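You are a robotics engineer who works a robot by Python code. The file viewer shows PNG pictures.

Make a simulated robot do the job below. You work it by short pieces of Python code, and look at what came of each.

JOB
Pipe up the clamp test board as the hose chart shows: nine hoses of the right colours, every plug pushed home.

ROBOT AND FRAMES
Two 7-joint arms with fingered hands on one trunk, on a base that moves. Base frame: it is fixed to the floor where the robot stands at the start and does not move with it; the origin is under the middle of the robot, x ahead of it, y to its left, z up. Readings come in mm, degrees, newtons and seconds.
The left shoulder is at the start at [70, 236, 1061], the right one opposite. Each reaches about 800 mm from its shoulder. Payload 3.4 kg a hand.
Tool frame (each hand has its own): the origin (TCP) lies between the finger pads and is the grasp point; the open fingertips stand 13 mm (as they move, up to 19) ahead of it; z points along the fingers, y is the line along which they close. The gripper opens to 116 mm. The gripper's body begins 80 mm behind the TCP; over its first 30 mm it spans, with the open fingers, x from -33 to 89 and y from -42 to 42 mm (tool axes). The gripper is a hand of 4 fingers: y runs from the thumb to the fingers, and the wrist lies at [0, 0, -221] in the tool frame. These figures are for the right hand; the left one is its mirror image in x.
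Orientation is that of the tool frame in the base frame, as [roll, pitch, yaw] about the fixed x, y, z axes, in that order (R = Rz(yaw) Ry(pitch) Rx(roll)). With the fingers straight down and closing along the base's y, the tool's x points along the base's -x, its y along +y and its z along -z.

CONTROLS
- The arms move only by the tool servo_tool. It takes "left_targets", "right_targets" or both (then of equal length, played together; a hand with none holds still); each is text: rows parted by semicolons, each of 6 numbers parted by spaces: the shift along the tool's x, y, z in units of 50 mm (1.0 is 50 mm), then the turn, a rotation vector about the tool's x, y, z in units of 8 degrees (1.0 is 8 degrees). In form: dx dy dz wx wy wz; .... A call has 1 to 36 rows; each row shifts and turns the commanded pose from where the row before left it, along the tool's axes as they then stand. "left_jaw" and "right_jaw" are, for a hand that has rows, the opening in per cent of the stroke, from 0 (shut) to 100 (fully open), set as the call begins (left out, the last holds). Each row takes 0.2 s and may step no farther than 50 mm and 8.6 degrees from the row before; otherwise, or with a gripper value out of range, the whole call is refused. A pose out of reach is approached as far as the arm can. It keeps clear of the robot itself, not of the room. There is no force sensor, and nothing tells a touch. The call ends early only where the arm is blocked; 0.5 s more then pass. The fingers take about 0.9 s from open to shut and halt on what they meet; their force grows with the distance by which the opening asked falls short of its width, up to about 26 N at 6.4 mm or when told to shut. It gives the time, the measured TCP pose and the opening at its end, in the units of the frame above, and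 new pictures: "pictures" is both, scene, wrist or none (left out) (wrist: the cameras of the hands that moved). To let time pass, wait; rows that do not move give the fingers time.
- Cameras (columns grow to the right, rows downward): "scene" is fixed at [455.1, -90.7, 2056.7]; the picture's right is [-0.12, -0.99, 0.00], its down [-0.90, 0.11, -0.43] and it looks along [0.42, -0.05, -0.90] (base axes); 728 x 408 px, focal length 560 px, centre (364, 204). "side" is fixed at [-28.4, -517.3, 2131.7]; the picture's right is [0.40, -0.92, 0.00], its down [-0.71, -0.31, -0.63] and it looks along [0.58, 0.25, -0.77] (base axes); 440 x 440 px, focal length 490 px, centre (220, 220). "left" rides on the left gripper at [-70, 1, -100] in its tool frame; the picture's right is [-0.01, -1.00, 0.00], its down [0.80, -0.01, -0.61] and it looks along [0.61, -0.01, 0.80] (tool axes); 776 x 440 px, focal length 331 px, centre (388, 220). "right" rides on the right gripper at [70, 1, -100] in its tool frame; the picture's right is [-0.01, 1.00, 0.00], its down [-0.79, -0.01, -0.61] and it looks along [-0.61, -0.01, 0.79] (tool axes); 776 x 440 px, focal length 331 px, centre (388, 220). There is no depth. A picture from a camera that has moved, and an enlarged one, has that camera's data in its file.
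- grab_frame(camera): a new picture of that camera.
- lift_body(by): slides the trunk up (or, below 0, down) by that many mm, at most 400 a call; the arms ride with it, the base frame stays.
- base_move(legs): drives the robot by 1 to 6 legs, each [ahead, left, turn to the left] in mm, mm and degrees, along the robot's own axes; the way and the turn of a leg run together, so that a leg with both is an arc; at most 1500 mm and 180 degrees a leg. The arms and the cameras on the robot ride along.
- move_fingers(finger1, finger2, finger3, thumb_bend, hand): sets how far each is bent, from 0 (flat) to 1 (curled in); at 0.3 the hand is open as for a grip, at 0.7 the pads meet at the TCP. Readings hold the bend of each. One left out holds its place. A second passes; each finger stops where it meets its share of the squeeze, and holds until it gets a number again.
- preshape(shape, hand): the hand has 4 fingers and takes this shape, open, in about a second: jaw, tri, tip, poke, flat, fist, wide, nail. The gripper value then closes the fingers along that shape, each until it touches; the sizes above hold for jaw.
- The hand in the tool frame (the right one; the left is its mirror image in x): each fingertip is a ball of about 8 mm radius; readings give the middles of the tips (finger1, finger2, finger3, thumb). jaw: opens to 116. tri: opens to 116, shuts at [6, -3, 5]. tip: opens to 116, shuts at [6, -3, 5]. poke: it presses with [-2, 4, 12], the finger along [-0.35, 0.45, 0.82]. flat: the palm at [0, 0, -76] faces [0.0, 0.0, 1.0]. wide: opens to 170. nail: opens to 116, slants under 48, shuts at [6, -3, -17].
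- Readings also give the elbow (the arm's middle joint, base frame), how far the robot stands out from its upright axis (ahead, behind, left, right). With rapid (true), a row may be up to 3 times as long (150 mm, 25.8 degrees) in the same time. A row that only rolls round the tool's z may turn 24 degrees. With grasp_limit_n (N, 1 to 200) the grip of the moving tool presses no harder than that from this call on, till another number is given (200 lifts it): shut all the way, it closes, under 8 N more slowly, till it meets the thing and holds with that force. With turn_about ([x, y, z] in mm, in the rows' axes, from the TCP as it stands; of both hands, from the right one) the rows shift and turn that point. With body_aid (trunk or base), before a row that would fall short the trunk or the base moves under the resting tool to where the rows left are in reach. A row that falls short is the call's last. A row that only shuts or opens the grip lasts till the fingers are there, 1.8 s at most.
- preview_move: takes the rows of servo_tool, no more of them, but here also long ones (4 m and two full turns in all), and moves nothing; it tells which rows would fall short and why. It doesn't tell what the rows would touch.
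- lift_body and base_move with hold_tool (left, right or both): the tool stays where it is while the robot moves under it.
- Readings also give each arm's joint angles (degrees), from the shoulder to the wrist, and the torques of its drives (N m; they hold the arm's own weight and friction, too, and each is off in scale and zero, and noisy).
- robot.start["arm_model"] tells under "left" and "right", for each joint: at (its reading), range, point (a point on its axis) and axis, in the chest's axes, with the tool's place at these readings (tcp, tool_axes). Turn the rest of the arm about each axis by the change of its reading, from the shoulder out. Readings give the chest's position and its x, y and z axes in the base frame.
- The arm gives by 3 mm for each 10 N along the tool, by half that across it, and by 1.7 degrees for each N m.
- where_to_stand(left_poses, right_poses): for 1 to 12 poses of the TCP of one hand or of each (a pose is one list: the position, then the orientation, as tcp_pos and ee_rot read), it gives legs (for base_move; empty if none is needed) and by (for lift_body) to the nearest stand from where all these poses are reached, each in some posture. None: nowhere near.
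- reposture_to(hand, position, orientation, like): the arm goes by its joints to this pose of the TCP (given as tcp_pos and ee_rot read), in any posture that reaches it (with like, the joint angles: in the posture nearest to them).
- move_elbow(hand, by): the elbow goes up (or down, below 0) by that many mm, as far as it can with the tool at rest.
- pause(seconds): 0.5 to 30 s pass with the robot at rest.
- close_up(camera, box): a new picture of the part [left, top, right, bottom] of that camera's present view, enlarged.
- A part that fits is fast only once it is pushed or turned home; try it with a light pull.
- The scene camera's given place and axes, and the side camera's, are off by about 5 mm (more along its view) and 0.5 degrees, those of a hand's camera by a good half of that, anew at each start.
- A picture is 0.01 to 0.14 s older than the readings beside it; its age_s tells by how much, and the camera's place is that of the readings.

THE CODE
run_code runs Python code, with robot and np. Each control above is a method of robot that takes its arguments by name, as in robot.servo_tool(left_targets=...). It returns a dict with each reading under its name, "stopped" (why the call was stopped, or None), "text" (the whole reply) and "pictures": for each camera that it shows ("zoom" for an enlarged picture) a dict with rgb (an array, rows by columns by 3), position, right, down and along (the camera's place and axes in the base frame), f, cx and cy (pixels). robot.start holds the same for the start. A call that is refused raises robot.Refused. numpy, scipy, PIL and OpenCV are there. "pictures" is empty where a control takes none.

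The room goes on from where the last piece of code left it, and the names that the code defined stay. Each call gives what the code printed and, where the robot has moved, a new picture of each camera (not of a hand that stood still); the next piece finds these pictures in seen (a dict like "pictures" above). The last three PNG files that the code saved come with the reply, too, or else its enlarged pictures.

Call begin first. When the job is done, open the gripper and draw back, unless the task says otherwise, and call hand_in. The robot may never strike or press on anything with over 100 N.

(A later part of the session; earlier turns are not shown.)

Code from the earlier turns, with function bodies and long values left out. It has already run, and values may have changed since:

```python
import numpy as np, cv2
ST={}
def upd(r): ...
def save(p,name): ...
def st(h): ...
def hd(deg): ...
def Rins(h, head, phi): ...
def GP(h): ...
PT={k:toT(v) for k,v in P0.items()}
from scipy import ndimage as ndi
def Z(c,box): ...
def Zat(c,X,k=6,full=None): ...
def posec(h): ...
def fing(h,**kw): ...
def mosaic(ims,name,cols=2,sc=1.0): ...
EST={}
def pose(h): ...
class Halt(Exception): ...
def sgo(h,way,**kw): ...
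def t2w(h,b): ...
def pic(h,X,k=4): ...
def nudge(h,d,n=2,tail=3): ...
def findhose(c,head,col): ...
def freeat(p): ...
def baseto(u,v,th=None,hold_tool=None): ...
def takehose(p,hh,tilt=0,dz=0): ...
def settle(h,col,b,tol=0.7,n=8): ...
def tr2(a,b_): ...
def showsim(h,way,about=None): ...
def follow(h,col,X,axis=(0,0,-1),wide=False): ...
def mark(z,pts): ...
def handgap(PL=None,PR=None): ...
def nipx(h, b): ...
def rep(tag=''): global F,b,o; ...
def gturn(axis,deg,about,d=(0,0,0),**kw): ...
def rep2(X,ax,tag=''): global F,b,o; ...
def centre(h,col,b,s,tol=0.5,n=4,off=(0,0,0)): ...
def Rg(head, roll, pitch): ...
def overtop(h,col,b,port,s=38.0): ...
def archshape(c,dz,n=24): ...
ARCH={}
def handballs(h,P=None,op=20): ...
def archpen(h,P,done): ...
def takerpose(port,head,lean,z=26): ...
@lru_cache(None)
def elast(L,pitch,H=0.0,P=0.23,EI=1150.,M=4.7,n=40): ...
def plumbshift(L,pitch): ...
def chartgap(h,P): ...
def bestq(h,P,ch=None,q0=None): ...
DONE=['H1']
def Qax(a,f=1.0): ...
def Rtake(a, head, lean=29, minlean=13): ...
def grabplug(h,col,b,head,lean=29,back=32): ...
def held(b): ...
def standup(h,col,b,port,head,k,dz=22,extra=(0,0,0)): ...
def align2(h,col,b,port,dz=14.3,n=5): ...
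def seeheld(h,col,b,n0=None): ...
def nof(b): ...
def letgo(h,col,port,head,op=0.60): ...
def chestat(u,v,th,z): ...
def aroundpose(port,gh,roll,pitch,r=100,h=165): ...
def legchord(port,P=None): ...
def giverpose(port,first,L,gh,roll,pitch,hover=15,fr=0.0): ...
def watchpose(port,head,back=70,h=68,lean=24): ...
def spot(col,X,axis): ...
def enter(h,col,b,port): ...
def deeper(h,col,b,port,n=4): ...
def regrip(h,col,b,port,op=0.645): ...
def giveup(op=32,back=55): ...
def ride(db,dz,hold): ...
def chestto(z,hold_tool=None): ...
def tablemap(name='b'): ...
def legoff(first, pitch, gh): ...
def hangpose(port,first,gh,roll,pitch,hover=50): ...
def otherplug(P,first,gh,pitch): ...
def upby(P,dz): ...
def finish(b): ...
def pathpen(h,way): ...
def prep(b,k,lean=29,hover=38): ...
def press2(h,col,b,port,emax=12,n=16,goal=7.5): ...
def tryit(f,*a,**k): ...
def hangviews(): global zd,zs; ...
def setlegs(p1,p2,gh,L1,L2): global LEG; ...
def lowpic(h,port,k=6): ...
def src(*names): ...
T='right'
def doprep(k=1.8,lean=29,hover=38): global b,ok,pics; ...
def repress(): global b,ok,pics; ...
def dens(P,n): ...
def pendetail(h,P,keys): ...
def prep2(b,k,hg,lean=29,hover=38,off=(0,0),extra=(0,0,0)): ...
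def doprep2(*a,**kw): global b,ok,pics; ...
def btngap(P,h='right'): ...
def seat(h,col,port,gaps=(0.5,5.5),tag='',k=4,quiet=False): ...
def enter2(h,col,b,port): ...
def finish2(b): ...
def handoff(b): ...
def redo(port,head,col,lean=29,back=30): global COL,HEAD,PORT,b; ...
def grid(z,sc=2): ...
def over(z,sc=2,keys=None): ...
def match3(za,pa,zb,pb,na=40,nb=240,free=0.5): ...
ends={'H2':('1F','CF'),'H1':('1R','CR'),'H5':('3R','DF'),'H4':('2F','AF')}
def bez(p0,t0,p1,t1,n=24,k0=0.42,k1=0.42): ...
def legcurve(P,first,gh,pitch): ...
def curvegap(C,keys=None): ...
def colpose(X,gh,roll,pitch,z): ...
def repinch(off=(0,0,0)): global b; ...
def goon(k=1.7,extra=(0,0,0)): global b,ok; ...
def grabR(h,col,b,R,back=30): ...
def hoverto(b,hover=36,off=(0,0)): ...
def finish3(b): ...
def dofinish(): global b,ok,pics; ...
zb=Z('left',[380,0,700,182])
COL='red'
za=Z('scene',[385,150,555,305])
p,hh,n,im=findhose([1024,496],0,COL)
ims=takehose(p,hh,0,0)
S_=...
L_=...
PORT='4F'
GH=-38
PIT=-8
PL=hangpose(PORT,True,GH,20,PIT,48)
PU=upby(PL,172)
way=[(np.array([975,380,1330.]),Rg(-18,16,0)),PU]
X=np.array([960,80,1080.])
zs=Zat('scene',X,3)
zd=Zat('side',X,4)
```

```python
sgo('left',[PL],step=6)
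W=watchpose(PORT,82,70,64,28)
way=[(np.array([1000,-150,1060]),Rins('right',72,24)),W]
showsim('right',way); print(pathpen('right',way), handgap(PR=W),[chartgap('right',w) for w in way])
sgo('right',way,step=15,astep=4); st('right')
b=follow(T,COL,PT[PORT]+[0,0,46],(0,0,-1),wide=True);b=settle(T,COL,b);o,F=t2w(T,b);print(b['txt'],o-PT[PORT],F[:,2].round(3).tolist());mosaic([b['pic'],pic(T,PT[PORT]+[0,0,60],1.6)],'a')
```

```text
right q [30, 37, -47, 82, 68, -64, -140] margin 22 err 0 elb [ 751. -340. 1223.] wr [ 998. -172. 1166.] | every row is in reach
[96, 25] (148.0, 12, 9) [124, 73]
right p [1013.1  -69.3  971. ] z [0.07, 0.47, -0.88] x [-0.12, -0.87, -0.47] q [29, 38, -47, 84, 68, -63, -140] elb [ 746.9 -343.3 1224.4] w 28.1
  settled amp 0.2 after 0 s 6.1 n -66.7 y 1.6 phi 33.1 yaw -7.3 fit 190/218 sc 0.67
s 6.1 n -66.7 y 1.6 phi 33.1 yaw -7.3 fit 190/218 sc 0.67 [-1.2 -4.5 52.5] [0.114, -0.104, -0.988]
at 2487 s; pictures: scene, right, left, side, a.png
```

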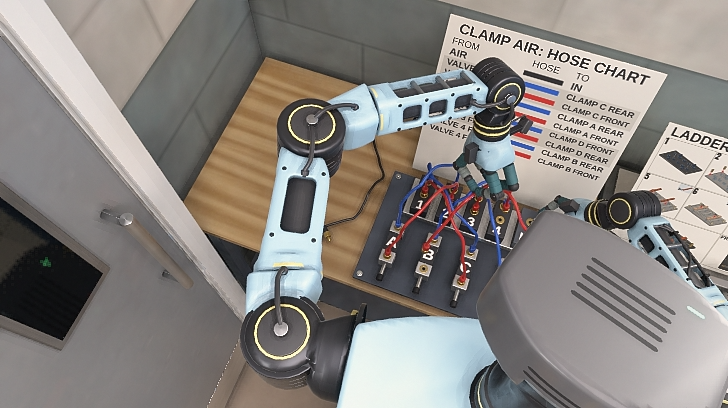

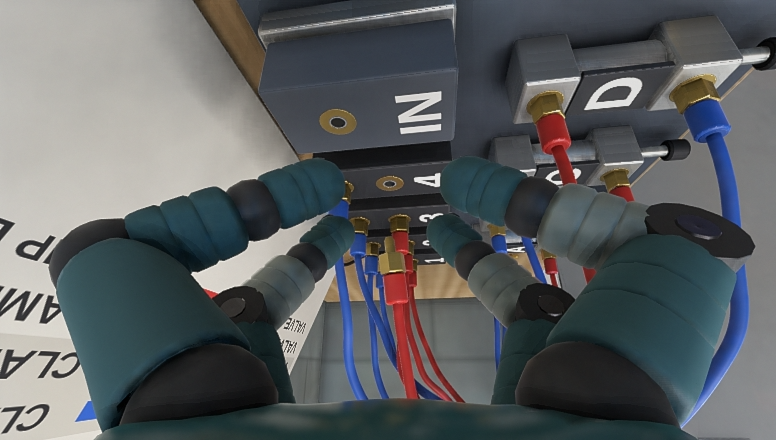

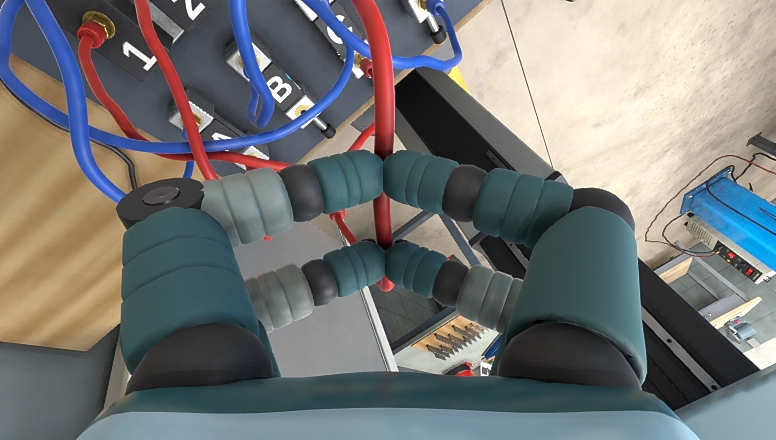

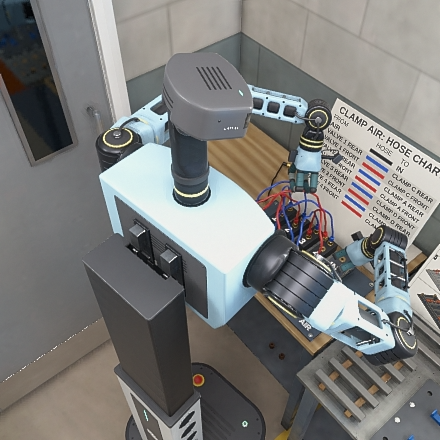

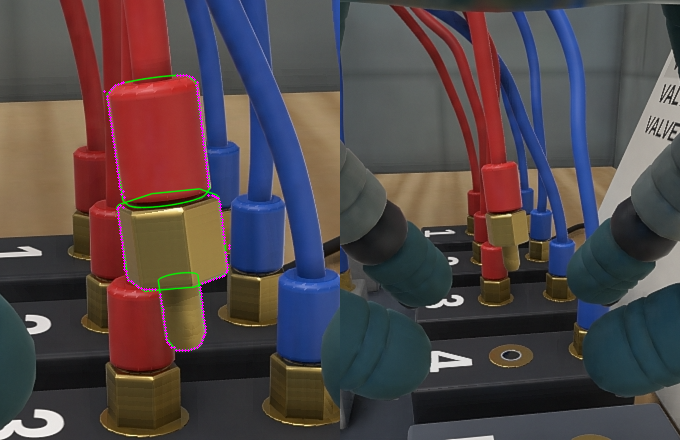

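```python
HEAD=78
b=hoverto(b,37,(0,-3))
try:
    b,pics=grabR(T,COL,b,Rins('right',HEAD,25));mosaic(pics,'b',3)
    if abs(nof(b)-0.9)<1.9: goon(1.6,(8,0,2))
except Halt as e: print('HALT',e);save(pic(T,PT[PORT]+[0,0,50],1.6),'a')
```

```text
settled amp 0.2 after 1 s 19.5 n -67.5 y -1.6 phi 33.7 yaw -7.7 fit 164/207 sc 0.64
  now at [ 3.8 -5.8 39. ] [0.119, -0.115, -0.986]
  handgap (80.0, 11, 6) arches {'H1': 53, 'H2': 103, 'H3': 117, 'H4': 104, 'H6': 3, 'H5': 57, 'H7': 2}
  settled amp 0.2 after 0 s 17.8 n -29.9 y -0.6 phi 30.6 yaw -8.2 fit 213/248 sc 0.69
  settled amp 0.1 after 0 s 20.9 n -7.8 y -0.2 phi 33.7 yaw -7.9 fit 235/280 sc 0.65
  centred s 23.0 n 0.9 y -0.1 phi 32.1 yaw -7.7 fit 204/291 sc 0.63
tips [[-19.2, 13.4, 3.7], [-19.2, -12.9, 5.1]]
  pinched s 22.6 n 1.6 y 0.4 phi 32.5 yaw -2.6 fit 176/267 sc 0.65 [0.017, -0.137, -0.99]
  shift [  1.6 -12.6   3.6] handgap (91.0, 11, 6) arches {'H1': 51, 'H2': 106, 'H3': 112, 'H4': 101, 'H6': 3, 'H5': 52, 'H7': 1}
  stood s 22.2 n 2.6 y 0.3 phi 32.8 yaw -2.1 fit 183/275 [-0.011, -0.008, -1.0]
   s 22.2 n 2.4 y 0.3 phi 32.9 yaw -2.1 fit 176/274 | tip [ 0.3 -0.7 11. ] axis [-0.011, -0.009] 119
   s 22.1 n 2.8 y 0.2 phi 32.7 yaw -2.0 fit 197/267 | tip [ 0.3 -0.7  5.2] axis [-0.01, -0.006] 107
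   s 22.1 n 2.7 y 0.2 phi 33.5 yaw -2.2 fit 187/269 | tip [-0.2 -0.6  3.7] axis [-0.009, -0.018] 104
ok True
at 2515 s; pictures: scene, right, left, side, b.png, a.png
```

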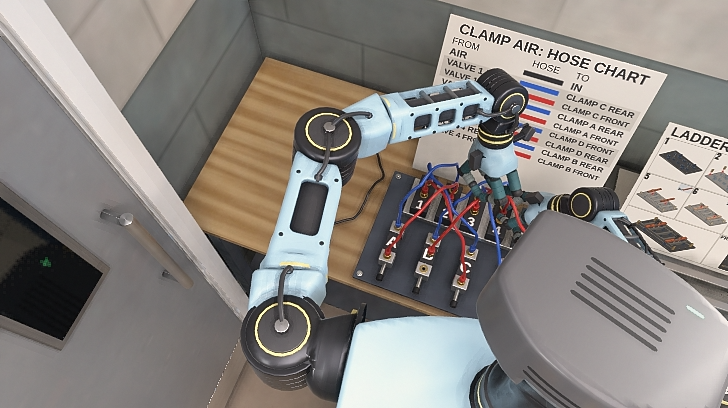

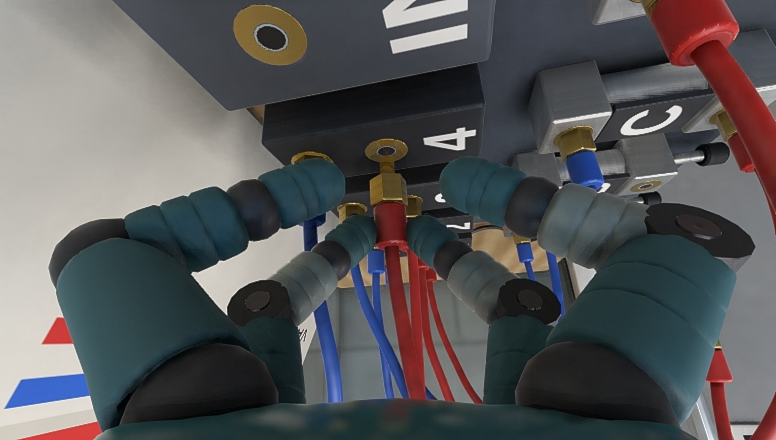

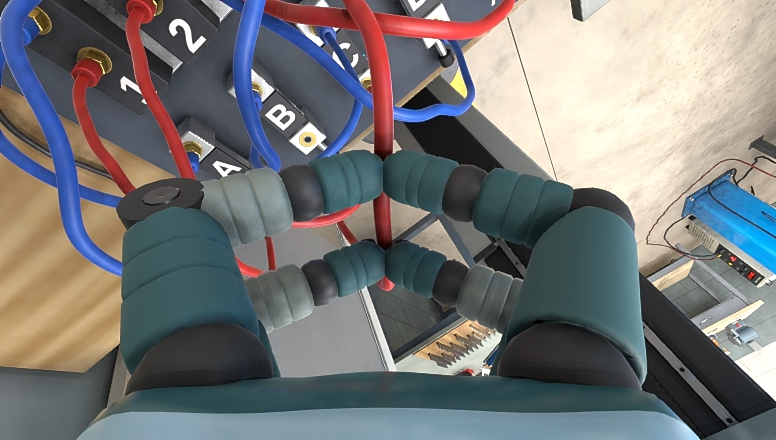

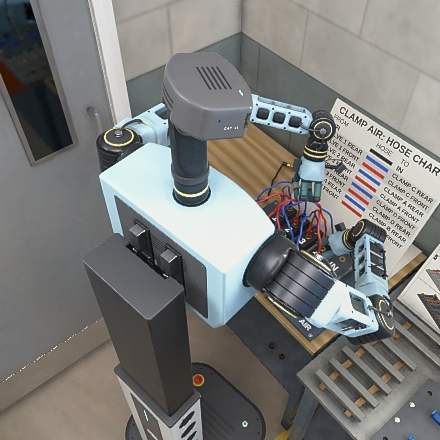

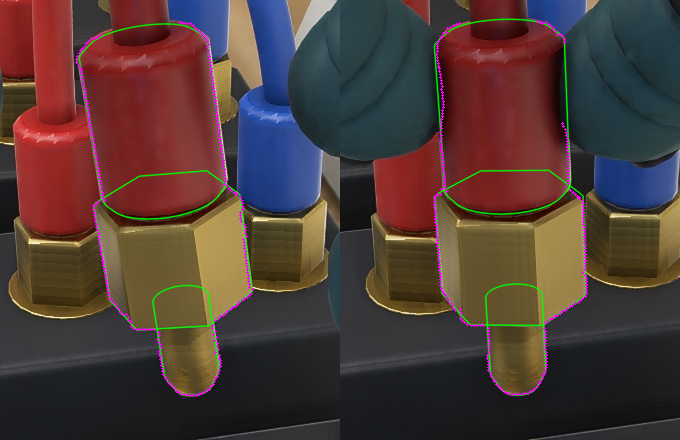

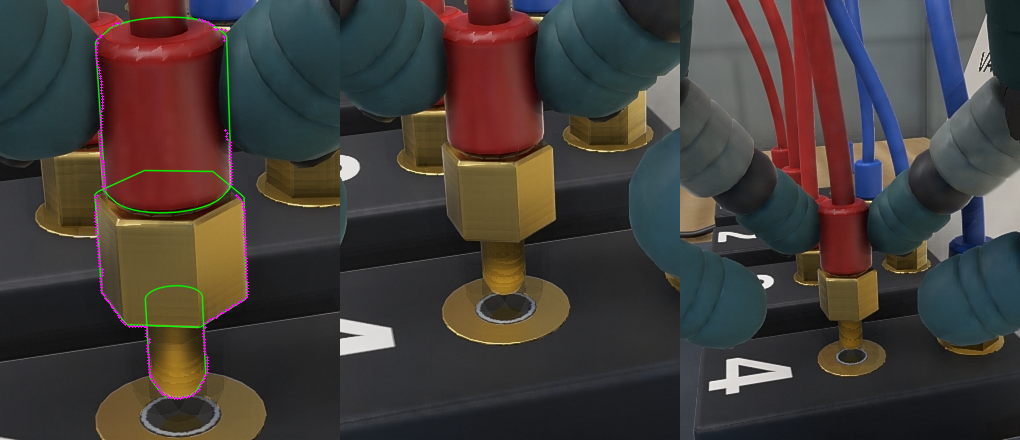

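```python
def press2(h,col,b,port,emax=10.0,n=14,goal=7.5):
    ok=False;pics=[]
    for i in range(n):
        a=b['aw'];ez=ST['e'][2];tl=np.hypot(*a[:2]);g=b['sh'][2];d=np.r_[a[:2]*11,0]
        if np.linalg.norm(d)>1.2: d*=1.2/np.linalg.norm(d)
        if tl<0.03 or ez<1.2 or g<1.0: d*=0
        d[2]=-(3 if ez<4.5 else 2) if (tl<0.1 or ez<3) else 0
        if g<1.5 and ez>6: d[2]=-1.5
        r=nudge(h,d,2);b=seat(h,col,port,(g,max(g-2.5,0.2)) if g>1.2 and ez>2 else (g,),tag='%4.1f'%d[2]);ez=ST['e'][2]
        if i%3==2: pics.append(b['pic'])
        if min(b['sh'][2],g)<1.3 and ez>goal and g<1.5: ok=True;break
        if np.hypot(*b['aw'][:2])>0.2 or ez>emax or r['stopped'] or b['n']<70 or (GP(h)-b['o'])@-b['a']<29: break
    return b,ok,pics+[b['pic'],pic(h,PT[port]+[0,0,22],3)]
def deeper(h,col,b,port,n=4):
    fing(h,finger2=0.70,finger3=0.70)
    for i in range(n):
        g=b['sh'][2];a=b['aw'];tl=np.hypot(*a[:2]);s=(GP(h)-b['o'])@-b['a']
        if g<5.2 or s<20 or ST['e'][2]>4 or tl>0.12 or abs(nof(b))>5: break
        d=np.r_[a[:2]*13 if tl>0.03 else [0,0],-2.0];nudge(h,d,2);b=seat(h,col,port,(g,max(g-2,0.3)),tag=' deeper')
    return b
dofinish()
```

```text
in s 22.7 n -0.2 y 0.5 fit 203/272 gap 8.5 lat 1.2 [-0.031, -0.121] 106 e [ 2.2 -1.   1.5] [[13.4, 3.7], [-12.0, 5.1]]
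 in s 22.5 n 0.8 y 0.5 fit 202/267 gap 8.4 lat 0.5 [-0.01, -0.023] 105 e [1.  0.  3.2] [[13.4, 3.7], [-12.0, 5.1]]
 tight s 20.6 n 0.3 y 0.5 fit 187/236 gap 9.1 lat 0.1 [-0.019, -0.027] 104 e [1.  0.  3.2] [[12.2, 4.1], [-12.1, 3.8]]
 in s 18.0 n 2.1 y 0.3 fit 170/228 gap 8.7 lat 1.6 [0.02, -0.01] 106 e [ 1.7 -1.2 -0.1] [[9.9, 4.6], [-10.0, 4.7]]
 in s 17.0 n 1.0 y 0.8 fit 156/196 gap 8.5 lat 0.1 [0.032, -0.032] 105 e [0.5 0.8 2. ] [[9.7, 3.2], [-8.7, 3.9]]
 in s 15.1 n 0.6 y 0.9 fit 152/182 gap 8.0 lat 0.4 [0.028, 0.002] 105 e [-0.6 -0.7  2.3] [[9.7, 3.2], [-8.7, 3.9]]
 in s 12.5 n 3.6 y 0.8 fit 156/199 gap 7.3 lat 1.5 [0.023, 0.039] 101 e [0.4 0.4 1.2] [[9.7, 3.2], [-8.7, 3.9]]
ok False
at 2529 s; pictures: scene, right, left, side, a.png
```

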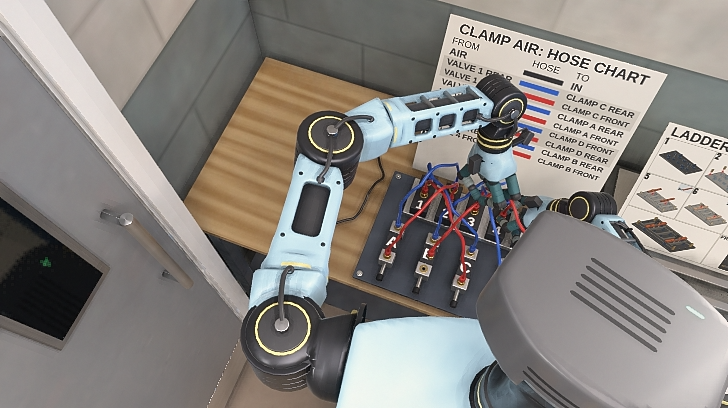

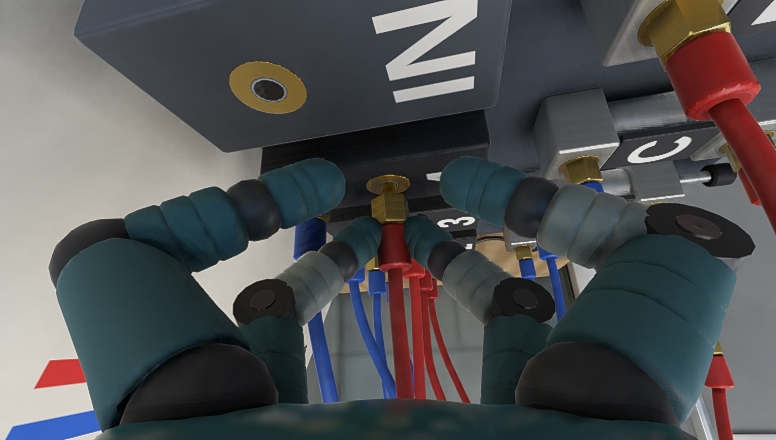

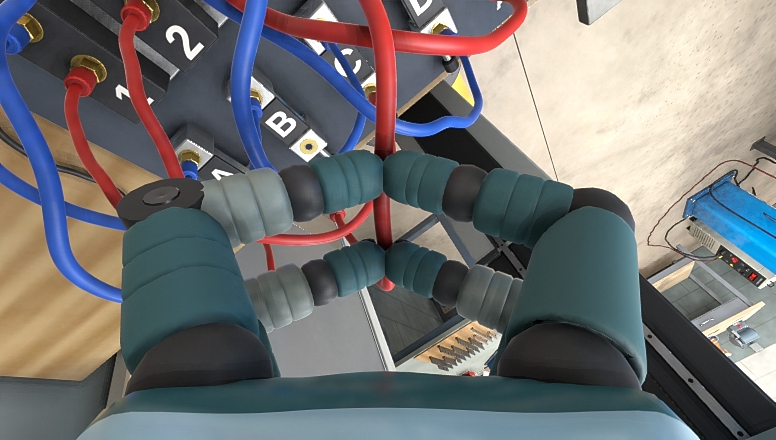

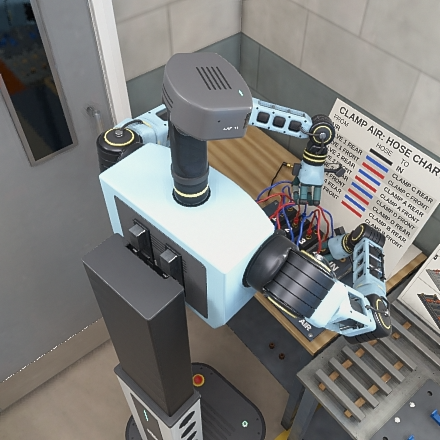

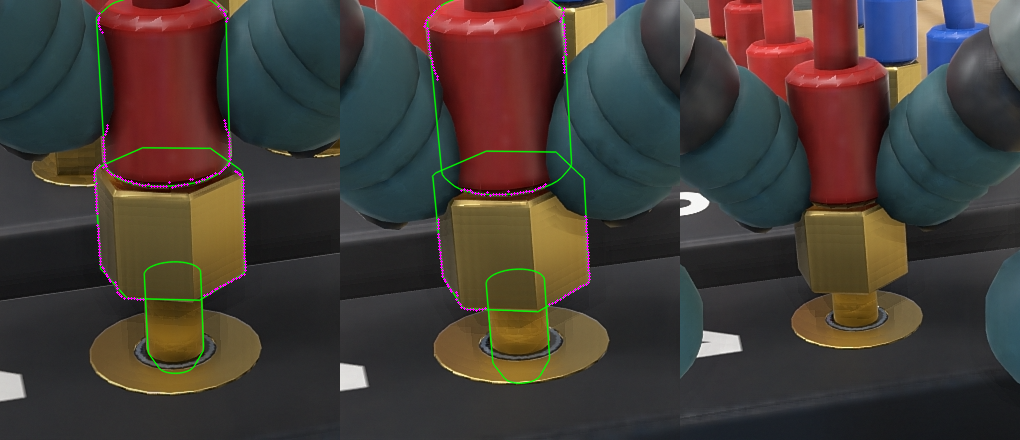

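```python
EST[T]=posec(T);ho=handoff(b);print(ho)
fing(T,finger2=0.65,finger3=0.65);b=seat(T,COL,PORT,(7.5,),tag='eased');pics=[b['pic']]
g=min(b['sh'][2],9);ho=handoff(b);nudge(T,np.r_[-ho[:2]-hd(HEAD)[:2]*0.8,37.3+g-ho[2]],3,1);b=seat(T,COL,PORT,(g,),tag='up');pics.append(b['pic'])
fing(T,finger2=0.708,finger3=0.708);EST[T]=posec(T);b=seat(T,COL,PORT,(g,),tag='closed');pics.append(b['pic']);print(handoff(b))
mosaic(pics+[pic(T,PT[PORT]+[0,0,25],2.5)],'a',4)
```

```text
[ 0.5  0.2 20.8]
eased s 12.6 n 2.3 y 0.5 fit 226/300 gap 6.6 lat 2.6 [0.009, -0.051] 103 e [0.4 0.4 1.2] [[16.1, 4.8], [-15.5, 4.1]]
up s 35.3 n 1.0 y 0.9 fit 262/304 gap 6.7 lat 0.6 [0.007, -0.004] 92 e [ 1.1 -0.1 -1.1] [[15.4, 5.4], [-16.3, 5.2]]
closed s 35.8 n 0.5 y 2.0 fit 262/304 gap 6.6 lat 0.2 [0.027, -0.012] 92 e [ 1.1 -0.1 -1.1] [[10.7, 4.4], [-9.2, 4.6]]
[ 0.6 -0.6 42.9]
at 2532 s; pictures: scene, right, side, a.png
```

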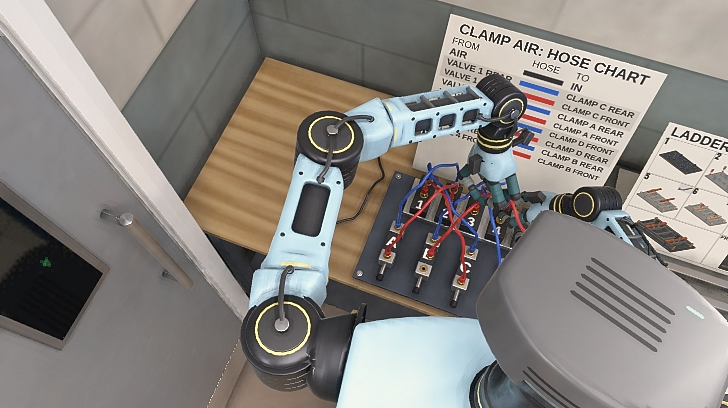

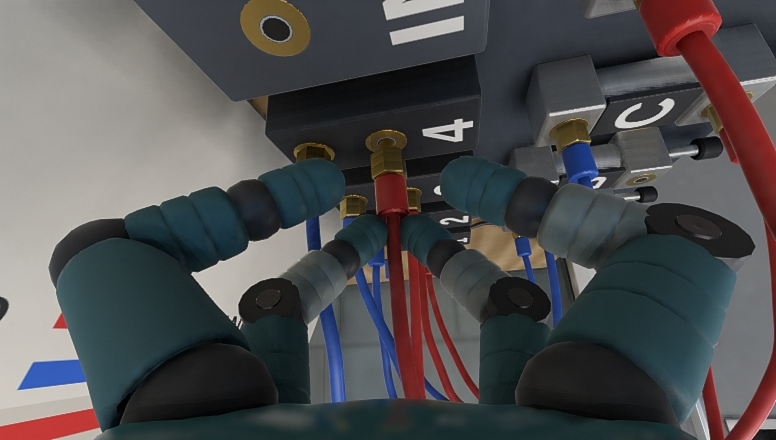

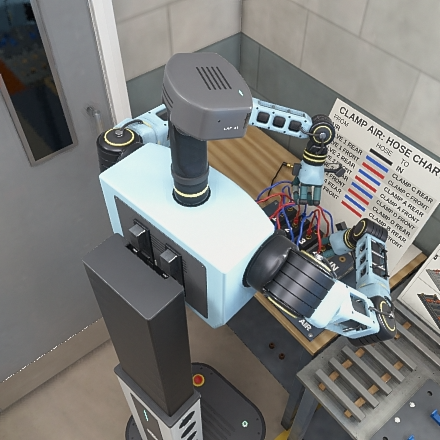

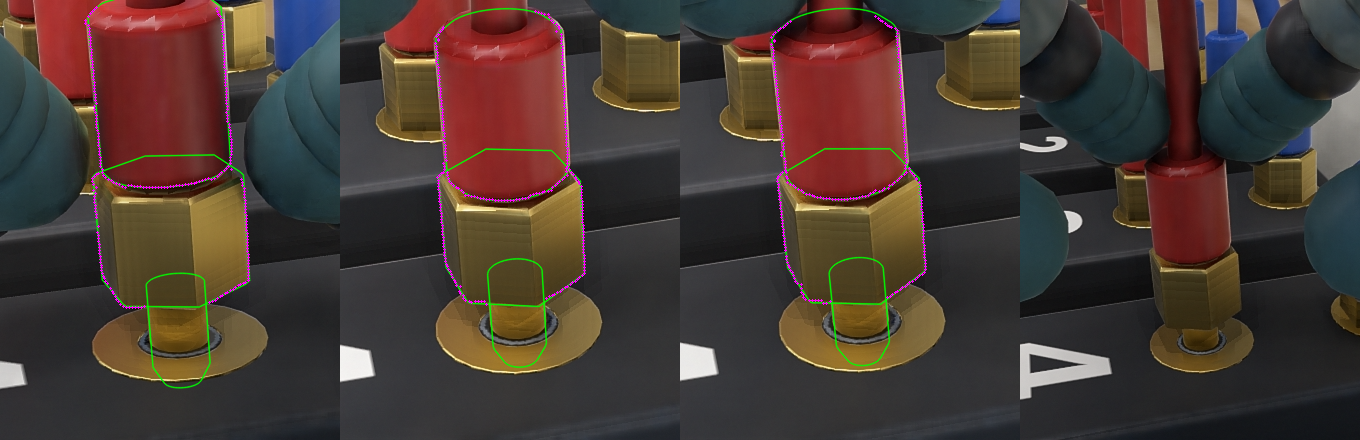

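```python
ST['e']=np.zeros(3);b,ok,pics=press2(T,COL,b,PORT);print(ok);mosaic(pics[-3:],'a',3)
```

```text
-3.0 s 35.8 n 0.2 y 0.4 fit 244/299 gap 6.2 lat 0.6 [-0.018, -0.008] 88 e [-0.9 -0.9  2.1] [[9.2, 5.0], [-10.7, 4.9]]
-3.0 s 35.2 n 0.3 y 0.4 fit 254/291 gap 4.9 lat 0.5 [-0.016, -0.002] 87 e [-1.7 -0.3  4.1] [[9.2, 5.0], [-10.7, 4.9]]
-3.0 s 34.3 n 0.7 y 2.2 fit 249/284 gap 4.3 lat 0.4 [0.002, -0.021] 86 e [ 1.1 -0.3  4.3] [[10.7, 5.2], [-9.4, 5.7]]
-3.0 s 34.3 n 0.5 y 1.8 fit 250/283 gap 3.6 lat 0.8 [-0.007, -0.022] 84 e [ 1.3 -0.6  7.9] [[9.8, 5.0], [-9.4, 5.7]]
-2.0 s 34.3 n 0.9 y 1.6 fit 242/286 gap -0.2 lat 0.1 [-0.004, -0.02] 81 e [0.2 0.7 5.1] [[9.8, 5.0], [-9.4, 5.7]]
-2.0 s 34.1 n 0.8 y 1.6 fit 245/284 gap -0.2 lat 0.1 [-0.005, -0.015] 81 e [0.1 0.7 7.6] [[9.8, 5.0], [-9.4, 5.7]]
True
at 2539 s; pictures: scene, right, side, a.png
```

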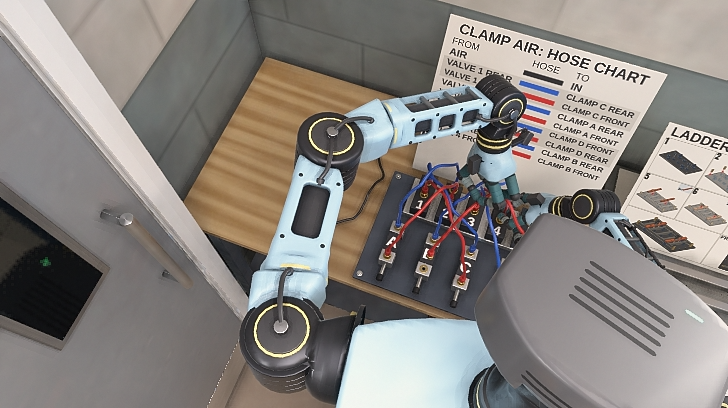

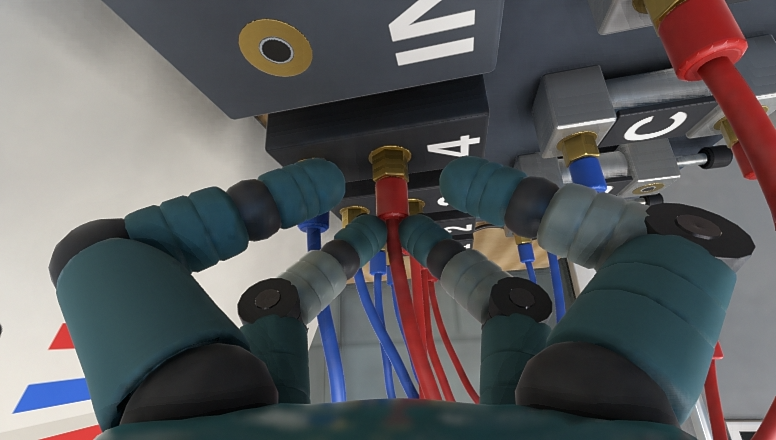

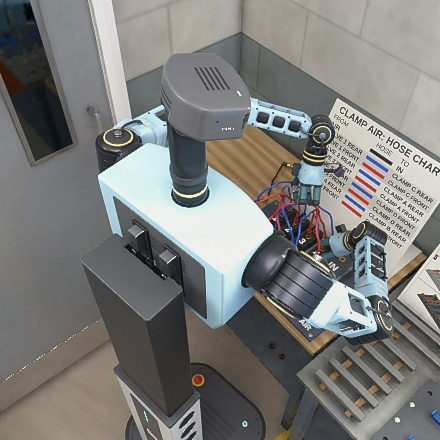

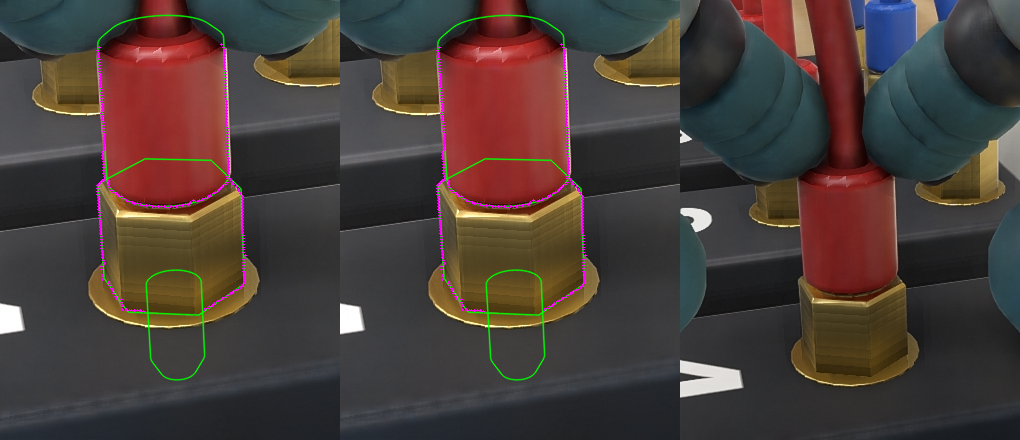

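```python
b=letgo(T,COL,PORT,HEAD,0.615); p0=b['pic']
sgo('right',[watchpose(PORT,82,72,60,29)],step=10)
mosaic([p0,lowpic('right','4F')],'a')
print(pose('left')[0],legchord('4F'))
PL=hangpose('BF',False,-43,-4,12,40);print(PL[0],legchord('4F',PL),pathpen('left',[PL]))
for h_ in (-15,-5,5,15): print(h_,archpen('right',takerpose('BF',h_,29),DONE),archpen('right',takerpose('BF',h_,22,58),DONE))
for bs in ((495,12,8),(470,50,8),(450,50,8),(450,80,8),(450,50,0),(430,50,5)):
    ch=chestat(*bs,1420);print(bs,bestq('left',PL,ch),bestq('right',takerpose('BF',0,29),ch),bestq('right',watchpose('BF',0,70,66),ch)[0])
```

```text
free s 36.7 n 0.1 y 1.3 fit 216/277 gap 0.2 lat 0.3 [0.01, 0.011] 82 e [-0.4 -1.5 -0.1] [[20.6, 4.7], [-21.2, 4.9]]
4F elev 28.9 px/mm 8.7
[ 951.    72.3 1114.3] 195.62578804210736
[ 940.5   73.1 1095.4] 190.64223637114796 [23]
-15 {'H1': 91, 'H2': 34, 'H3': 68, 'H4': 13, 'H6': 149, 'H5': 102, 'H7': 59} {'H1': 86, 'H2': 28, 'H3': 63, 'H4': 9, 'H6': 148, 'H5': 91, 'H7': 63}
-5 {'H1': 84, 'H2': 25, 'H3': 77, 'H4': 19, 'H6': 140, 'H5': 95, 'H7': 63} {'H1': 77, 'H2': 19, 'H3': 72, 'H4': 15, 'H6': 139, 'H5': 85, 'H7': 67}
5 {'H1': 75, 'H2': 17, 'H3': 85, 'H4': 27, 'H6': 132, 'H5': 89, 'H7': 63} {'H1': 68, 'H2': 10, 'H3': 81, 'H4': 23, 'H6': 132, 'H5': 80, 'H7': 66}
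15 {'H1': 66, 'H2': 11, 'H3': 91, 'H4': 36, 'H6': 125, 'H5': 79, 'H7': 59} {'H1': 59, 'H2': 4, 'H3': 89, 'H4': 32, 'H6': 126, 'H5': 70, 'H7': 63}
(495, 12, 8) (42, [82, 22, -101, 101, -110, 70, -57], [783.0, 368.0, 1380.0]) (19, [21, -4, -80, 76, -9, -82, -2], [697.0, -151.0, 1170.0]) 18
(470, 50, 8) (35, [82, 13, -101, 90, -107, 69, -59], [773.0, 364.0, 1379.0]) (25, [16, 2, -71, 82, -13, -80, -10], [658.0, -145.0, 1159.0]) 22
(450, 50, 8) (33, [81, 11, -99, 84, -107, 70, -63], [754.0, 355.0, 1374.0]) (25, [20, 2, -72, 80, -9, -79, -9], [655.0, -143.0, 1165.0]) 23
(450, 80, 8) (28, [81, 5, -99, 80, -107, 70, -62], [759.0, 358.0, 1372.0]) (28, [12, 6, -64, 86, -14, -78, -16], [626.0, -136.0, 1154.0]) 26
(450, 50, 0) (44, [82, 23, -99, 95, -109, 70, -57], [782.0, 368.0, 1377.0]) (19, [27, -4, -81, 72, -3, -76, -8], [649.0, -139.0, 1180.0]) 21
(430, 50, 5) (36, [82, 13, -99, 83, -106, 69, -65], [747.0, 351.0, 1376.0]) (22, [26, 0, -76, 74, -3, -76, -9], [649.0, -139.0, 1178.0]) 23
at 2546 s; pictures: scene, right, side, a.png
```

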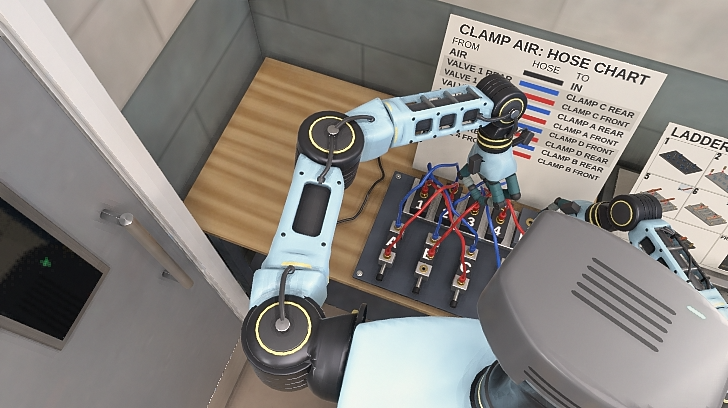

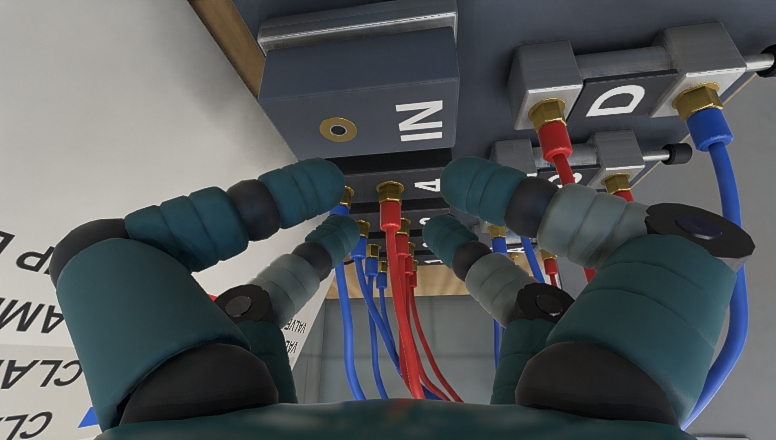

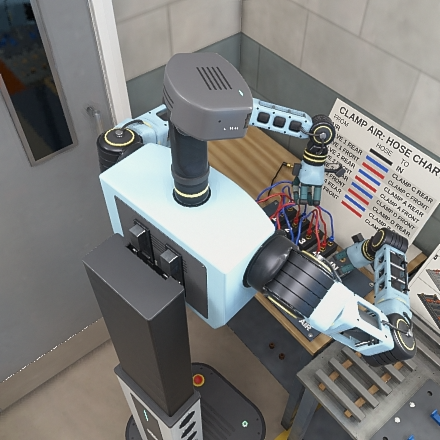

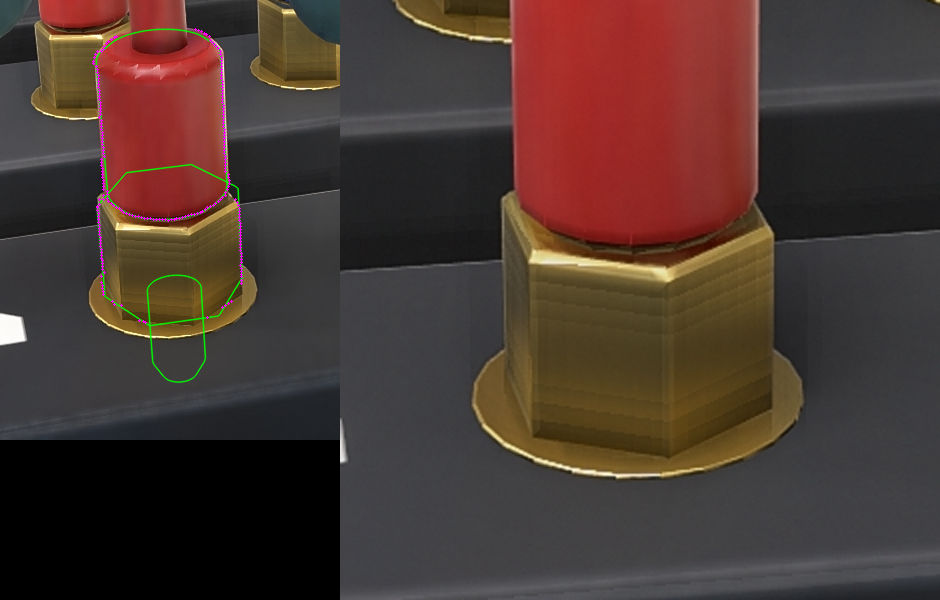

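```python
PORT='BF';GH=-43;HEAD=-3
sgo('right',[(np.array([990,-140,1010]),Rins('right',68,24))],step=15)
showsim('left',[PL]);sgo('left',[PL],step=4,astep=2)
baseto(455,55,None,hold_tool='both');print(pose('left')[0],legchord('4F'))
W=watchpose(PORT,HEAD,66,66,26)
way=[(np.array([870,-140,1005]),Rins('right',45,20)),(np.array([770,-55,985]),Rins('right',20,18)),(np.array([755,60,975]),Rins('right',5,18)),(np.array([750,146,965]),Rins('right',0,22)),W]
showsim('right',way);print(pathpen('right',way),handgap(PR=W),[btngap(w)[0] for w in way],W[0])
sgo('right',way,step=18,astep=4); st('right')
b=follow(T,COL,PT[PORT]+[0,0,40],legoff(False,12,GH)[1],wide=True);b=settle(T,COL,b);o,F=t2w(T,b);print(b['txt'],o-PT[PORT],F[:,2].round(3).tolist());mosaic([b['pic'],pic(T,PT[PORT]+[0,0,60],1.6)],'a')
```

```text
left q [91, 20, -110, 102, -103, 63, -54] margin 35 err 0 elb [ 789.  360. 1412.] wr [ 896.   93. 1311.] | every row is in reach
base [460.8  55. ] 7.9 chest z 1417.8
[ 941.    72.1 1097.2] 191.88128118606764
right q [4, -1, -65, 94, -22, -90, -16] margin 10 err 0 elb [ 588. -136. 1146.] wr [ 679.  155. 1156.] | every row is in reach
[67, 63, 69, 78, 74] (131.0, 15, 9) [79.3, 86.0, 158.0, 223.5, 216.1] [775.6 149.8 956.8]
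right p [775.4 151.5 957.3] z [0.44, -0.02, -0.9] x [-0.9, 0.05, -0.44] q [4, -1, -65, 95, -22, -91, -15] elb [ 586.1 -134.5 1143.1] w 28.1
  settled amp 0.6 after 0 s 24.2 n -72.0 y -8.1 phi 24.7 yaw -0.5 fit 170/200 sc 0.78
s 24.2 n -72.0 y -8.1 phi 24.7 yaw -0.5 fit 170/200 sc 0.78 [ 6.  -7.  44.2] [0.025, -0.012, -1.0]
at 2563 s; pictures: scene, right, left, side, a.png
```

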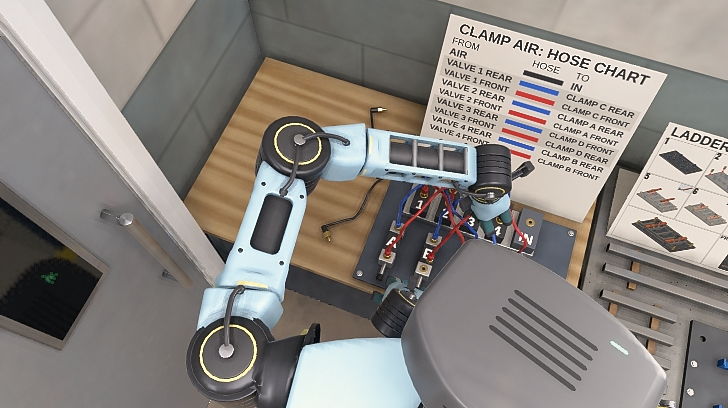

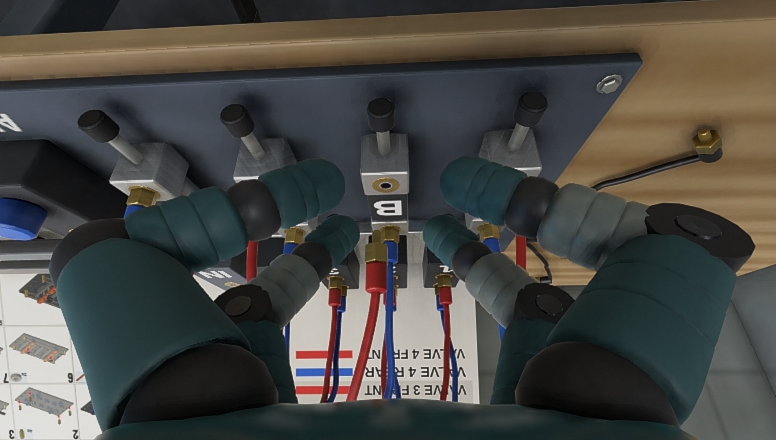

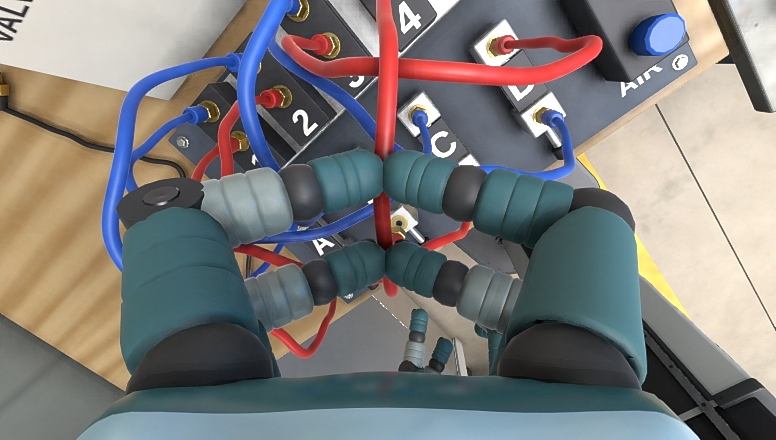

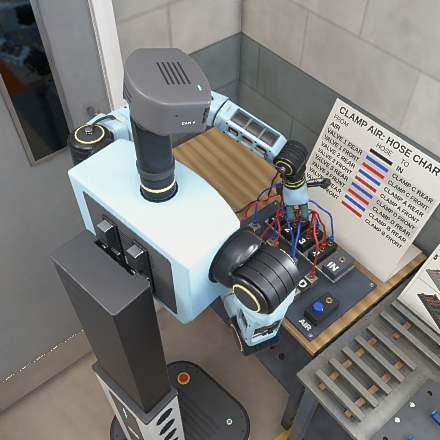

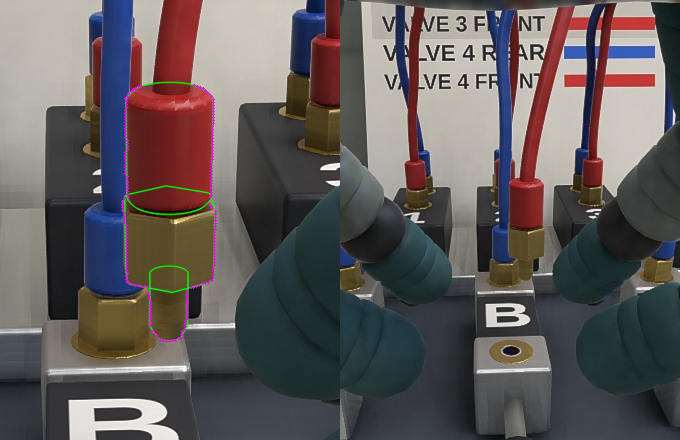

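```python
b=hoverto(b,35,(3,-3))
try:
    b,pics=grabR(T,COL,b,Rins('right',HEAD,28));mosaic(pics,'b',3)
    if abs(nof(b)-0.9)<1.9: goon(1.5,(-9,9,2))
except Halt as e: print('HALT',e);save(pic(T,PT[PORT]+[0,0,50],1.6),'a')
print(legchord('4F'),archpen('left',pose('left'),DONE))
```

```text
settled amp 0.2 after 0 s 30.4 n -68.6 y -4.9 phi 26.5 yaw 0.3 fit 147/197 sc 0.77
  now at [ 2.  -3.2 35.7] [-0.006, 0.003, -1.0]
  handgap (80.0, 9, 6) arches {'H1': 76, 'H2': 16, 'H3': 77, 'H4': 20, 'H6': 136, 'H5': 82, 'H7': 64}
  settled amp 0.3 after 0 s 21.0 n -29.8 y 1.6 phi 27.2 yaw 0.1 fit 203/241 sc 0.81
  settled amp 0.3 after 0 s 21.2 n -5.5 y -0.7 phi 27.7 yaw -0.0 fit 225/274 sc 0.80
  centred s 22.7 n 0.8 y 0.2 phi 27.7 yaw 0.1 fit 227/283 sc 0.77
tips [[-19.2, 13.6, 5.2], [-18.9, -12.0, 5.5]]
  pinched s 22.8 n 0.4 y 0.6 phi 27.8 yaw -1.5 fit 175/220 [0.002, -0.026, -1.0]
  shift [ 0.2 -2.2  0.6] handgap (67.0, 16, 9) arches {'H1': 79, 'H2': 19, 'H3': 78, 'H4': 21, 'H6': 138, 'H5': 87, 'H7': 65}
  stood s 22.6 n 0.8 y 0.7 phi 30.2 yaw -1.5 fit 205/242 [-0.043, -0.005, -0.999]
   s 22.7 n 0.7 y 0.7 phi 30.1 yaw -1.5 fit 197/244 | tip [-2.8  0.1  9.8] axis [-0.04, -0.005] 111
   s 22.8 n -0.2 y 0.7 phi 33.0 yaw -1.3 fit 191/238 | tip [-0.6 -0.1  4. ] axis [-0.053, 0.007] 92
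   s 22.8 n 0.3 y 0.7 phi 33.0 yaw -1.2 fit 196/233 | tip [-0.9  0.7  3.8] axis [0.002, 0.003] 94
   s 22.9 n 0.0 y 0.7 phi 32.9 yaw -1.2 fit 185/231 | tip [ 0.3 -0.3  3.3] axis [0.004, 0.004] 91
ok True
179.92460589809176 {'H1': 22, 'H2': 3, 'H3': 55, 'H4': 21, 'H6': 53, 'H5': 12, 'H7': 14}
at 2587 s; pictures: scene, right, left, side, b.png, a.png
```

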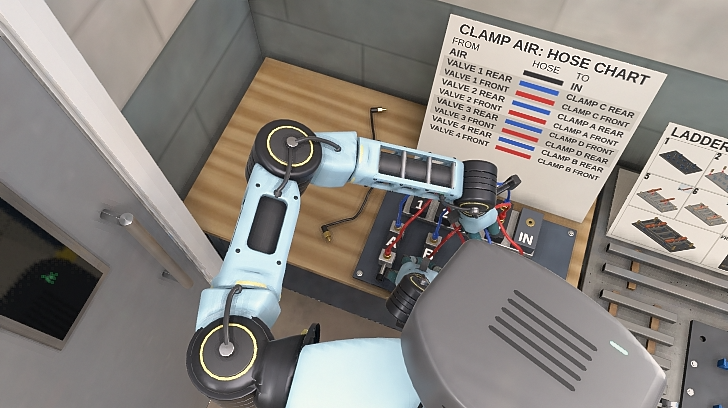

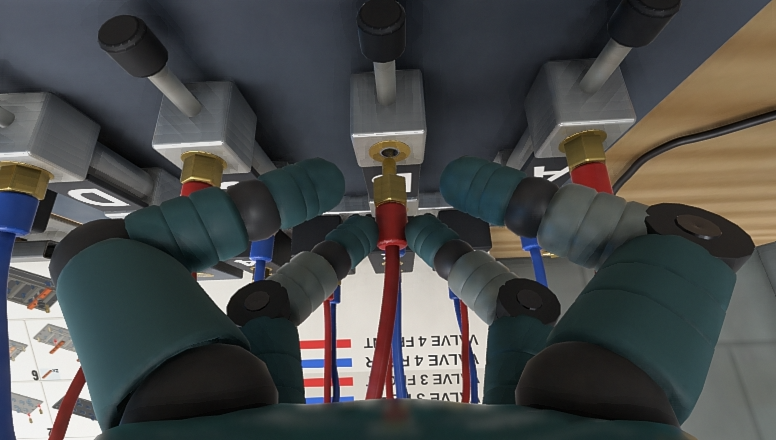

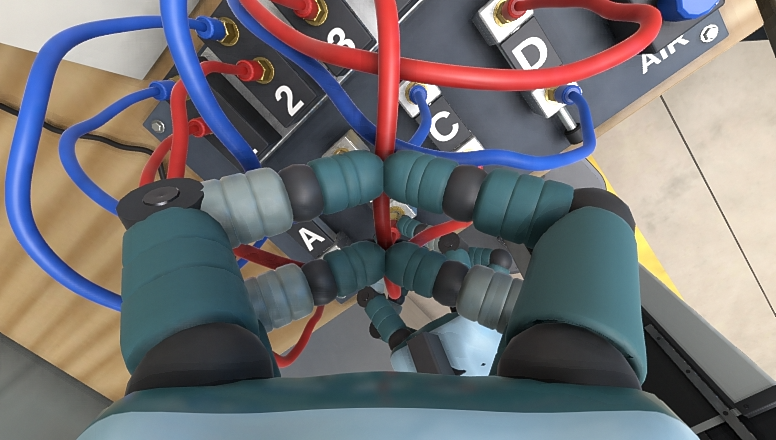

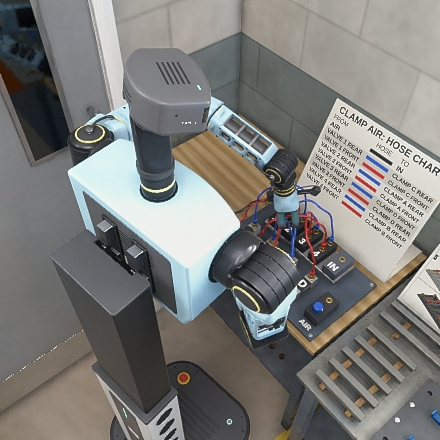

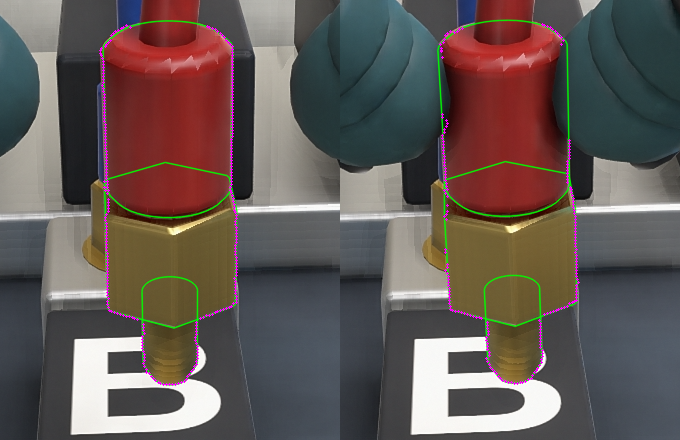

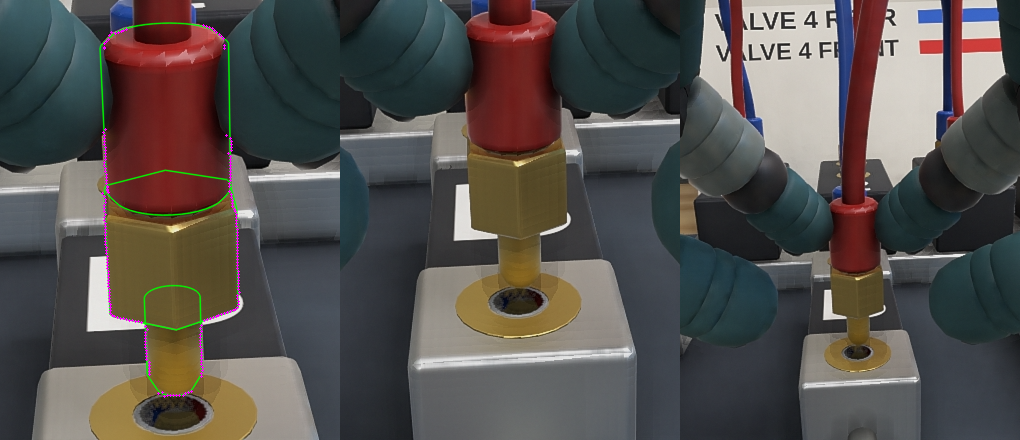

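```python
nudge('left',[-4,4,1],1);b,ok=align2(T,COL,b,PORT,n=2)
if ok: dofinish()
```

```text
s 22.8 n 0.1 y 0.7 phi 32.4 yaw -1.5 fit 191/231 | tip [ 0.5 -0.4  3.3] axis [0.012, -0.002] 89
   s 22.7 n 0.3 y 0.7 phi 32.2 yaw -1.4 fit 193/231 | tip [ 0.4 -0.3  3.4] axis [0.015, -0.001] 90
 in s 22.1 n 1.0 y 0.9 fit 215/249 gap 9.6 lat 0.5 [0.031, -0.019] 85 e [-0.4 -0.9 -0.7] [[13.6, 5.2], [-11.9, 4.1]]
 tight s 23.2 n -1.0 y 0.7 fit 206/237 gap 9.0 lat 0.1 [-0.02, -0.009] 83 e [-0.4 -0.9 -0.7] [[11.5, 7.2], [-11.3, 7.0]]
 in s 21.3 n -0.2 y 0.7 fit 205/243 gap 7.3 lat 1.4 [-0.001, -0.002] 76 e [-1.4  0.3 -0.6] [[12.8, 4.9], [-12.5, 3.7]]
 in s 21.4 n -5.8 y 0.4 fit 130/196 gap 6.5 lat 0.6 [-0.221, 0.013] 0 e [0.  0.1 0.3] [[12.5, 4.4], [-12.5, 3.7]]
ok False
at 2594 s; pictures: scene, right, left, side, a.png
```

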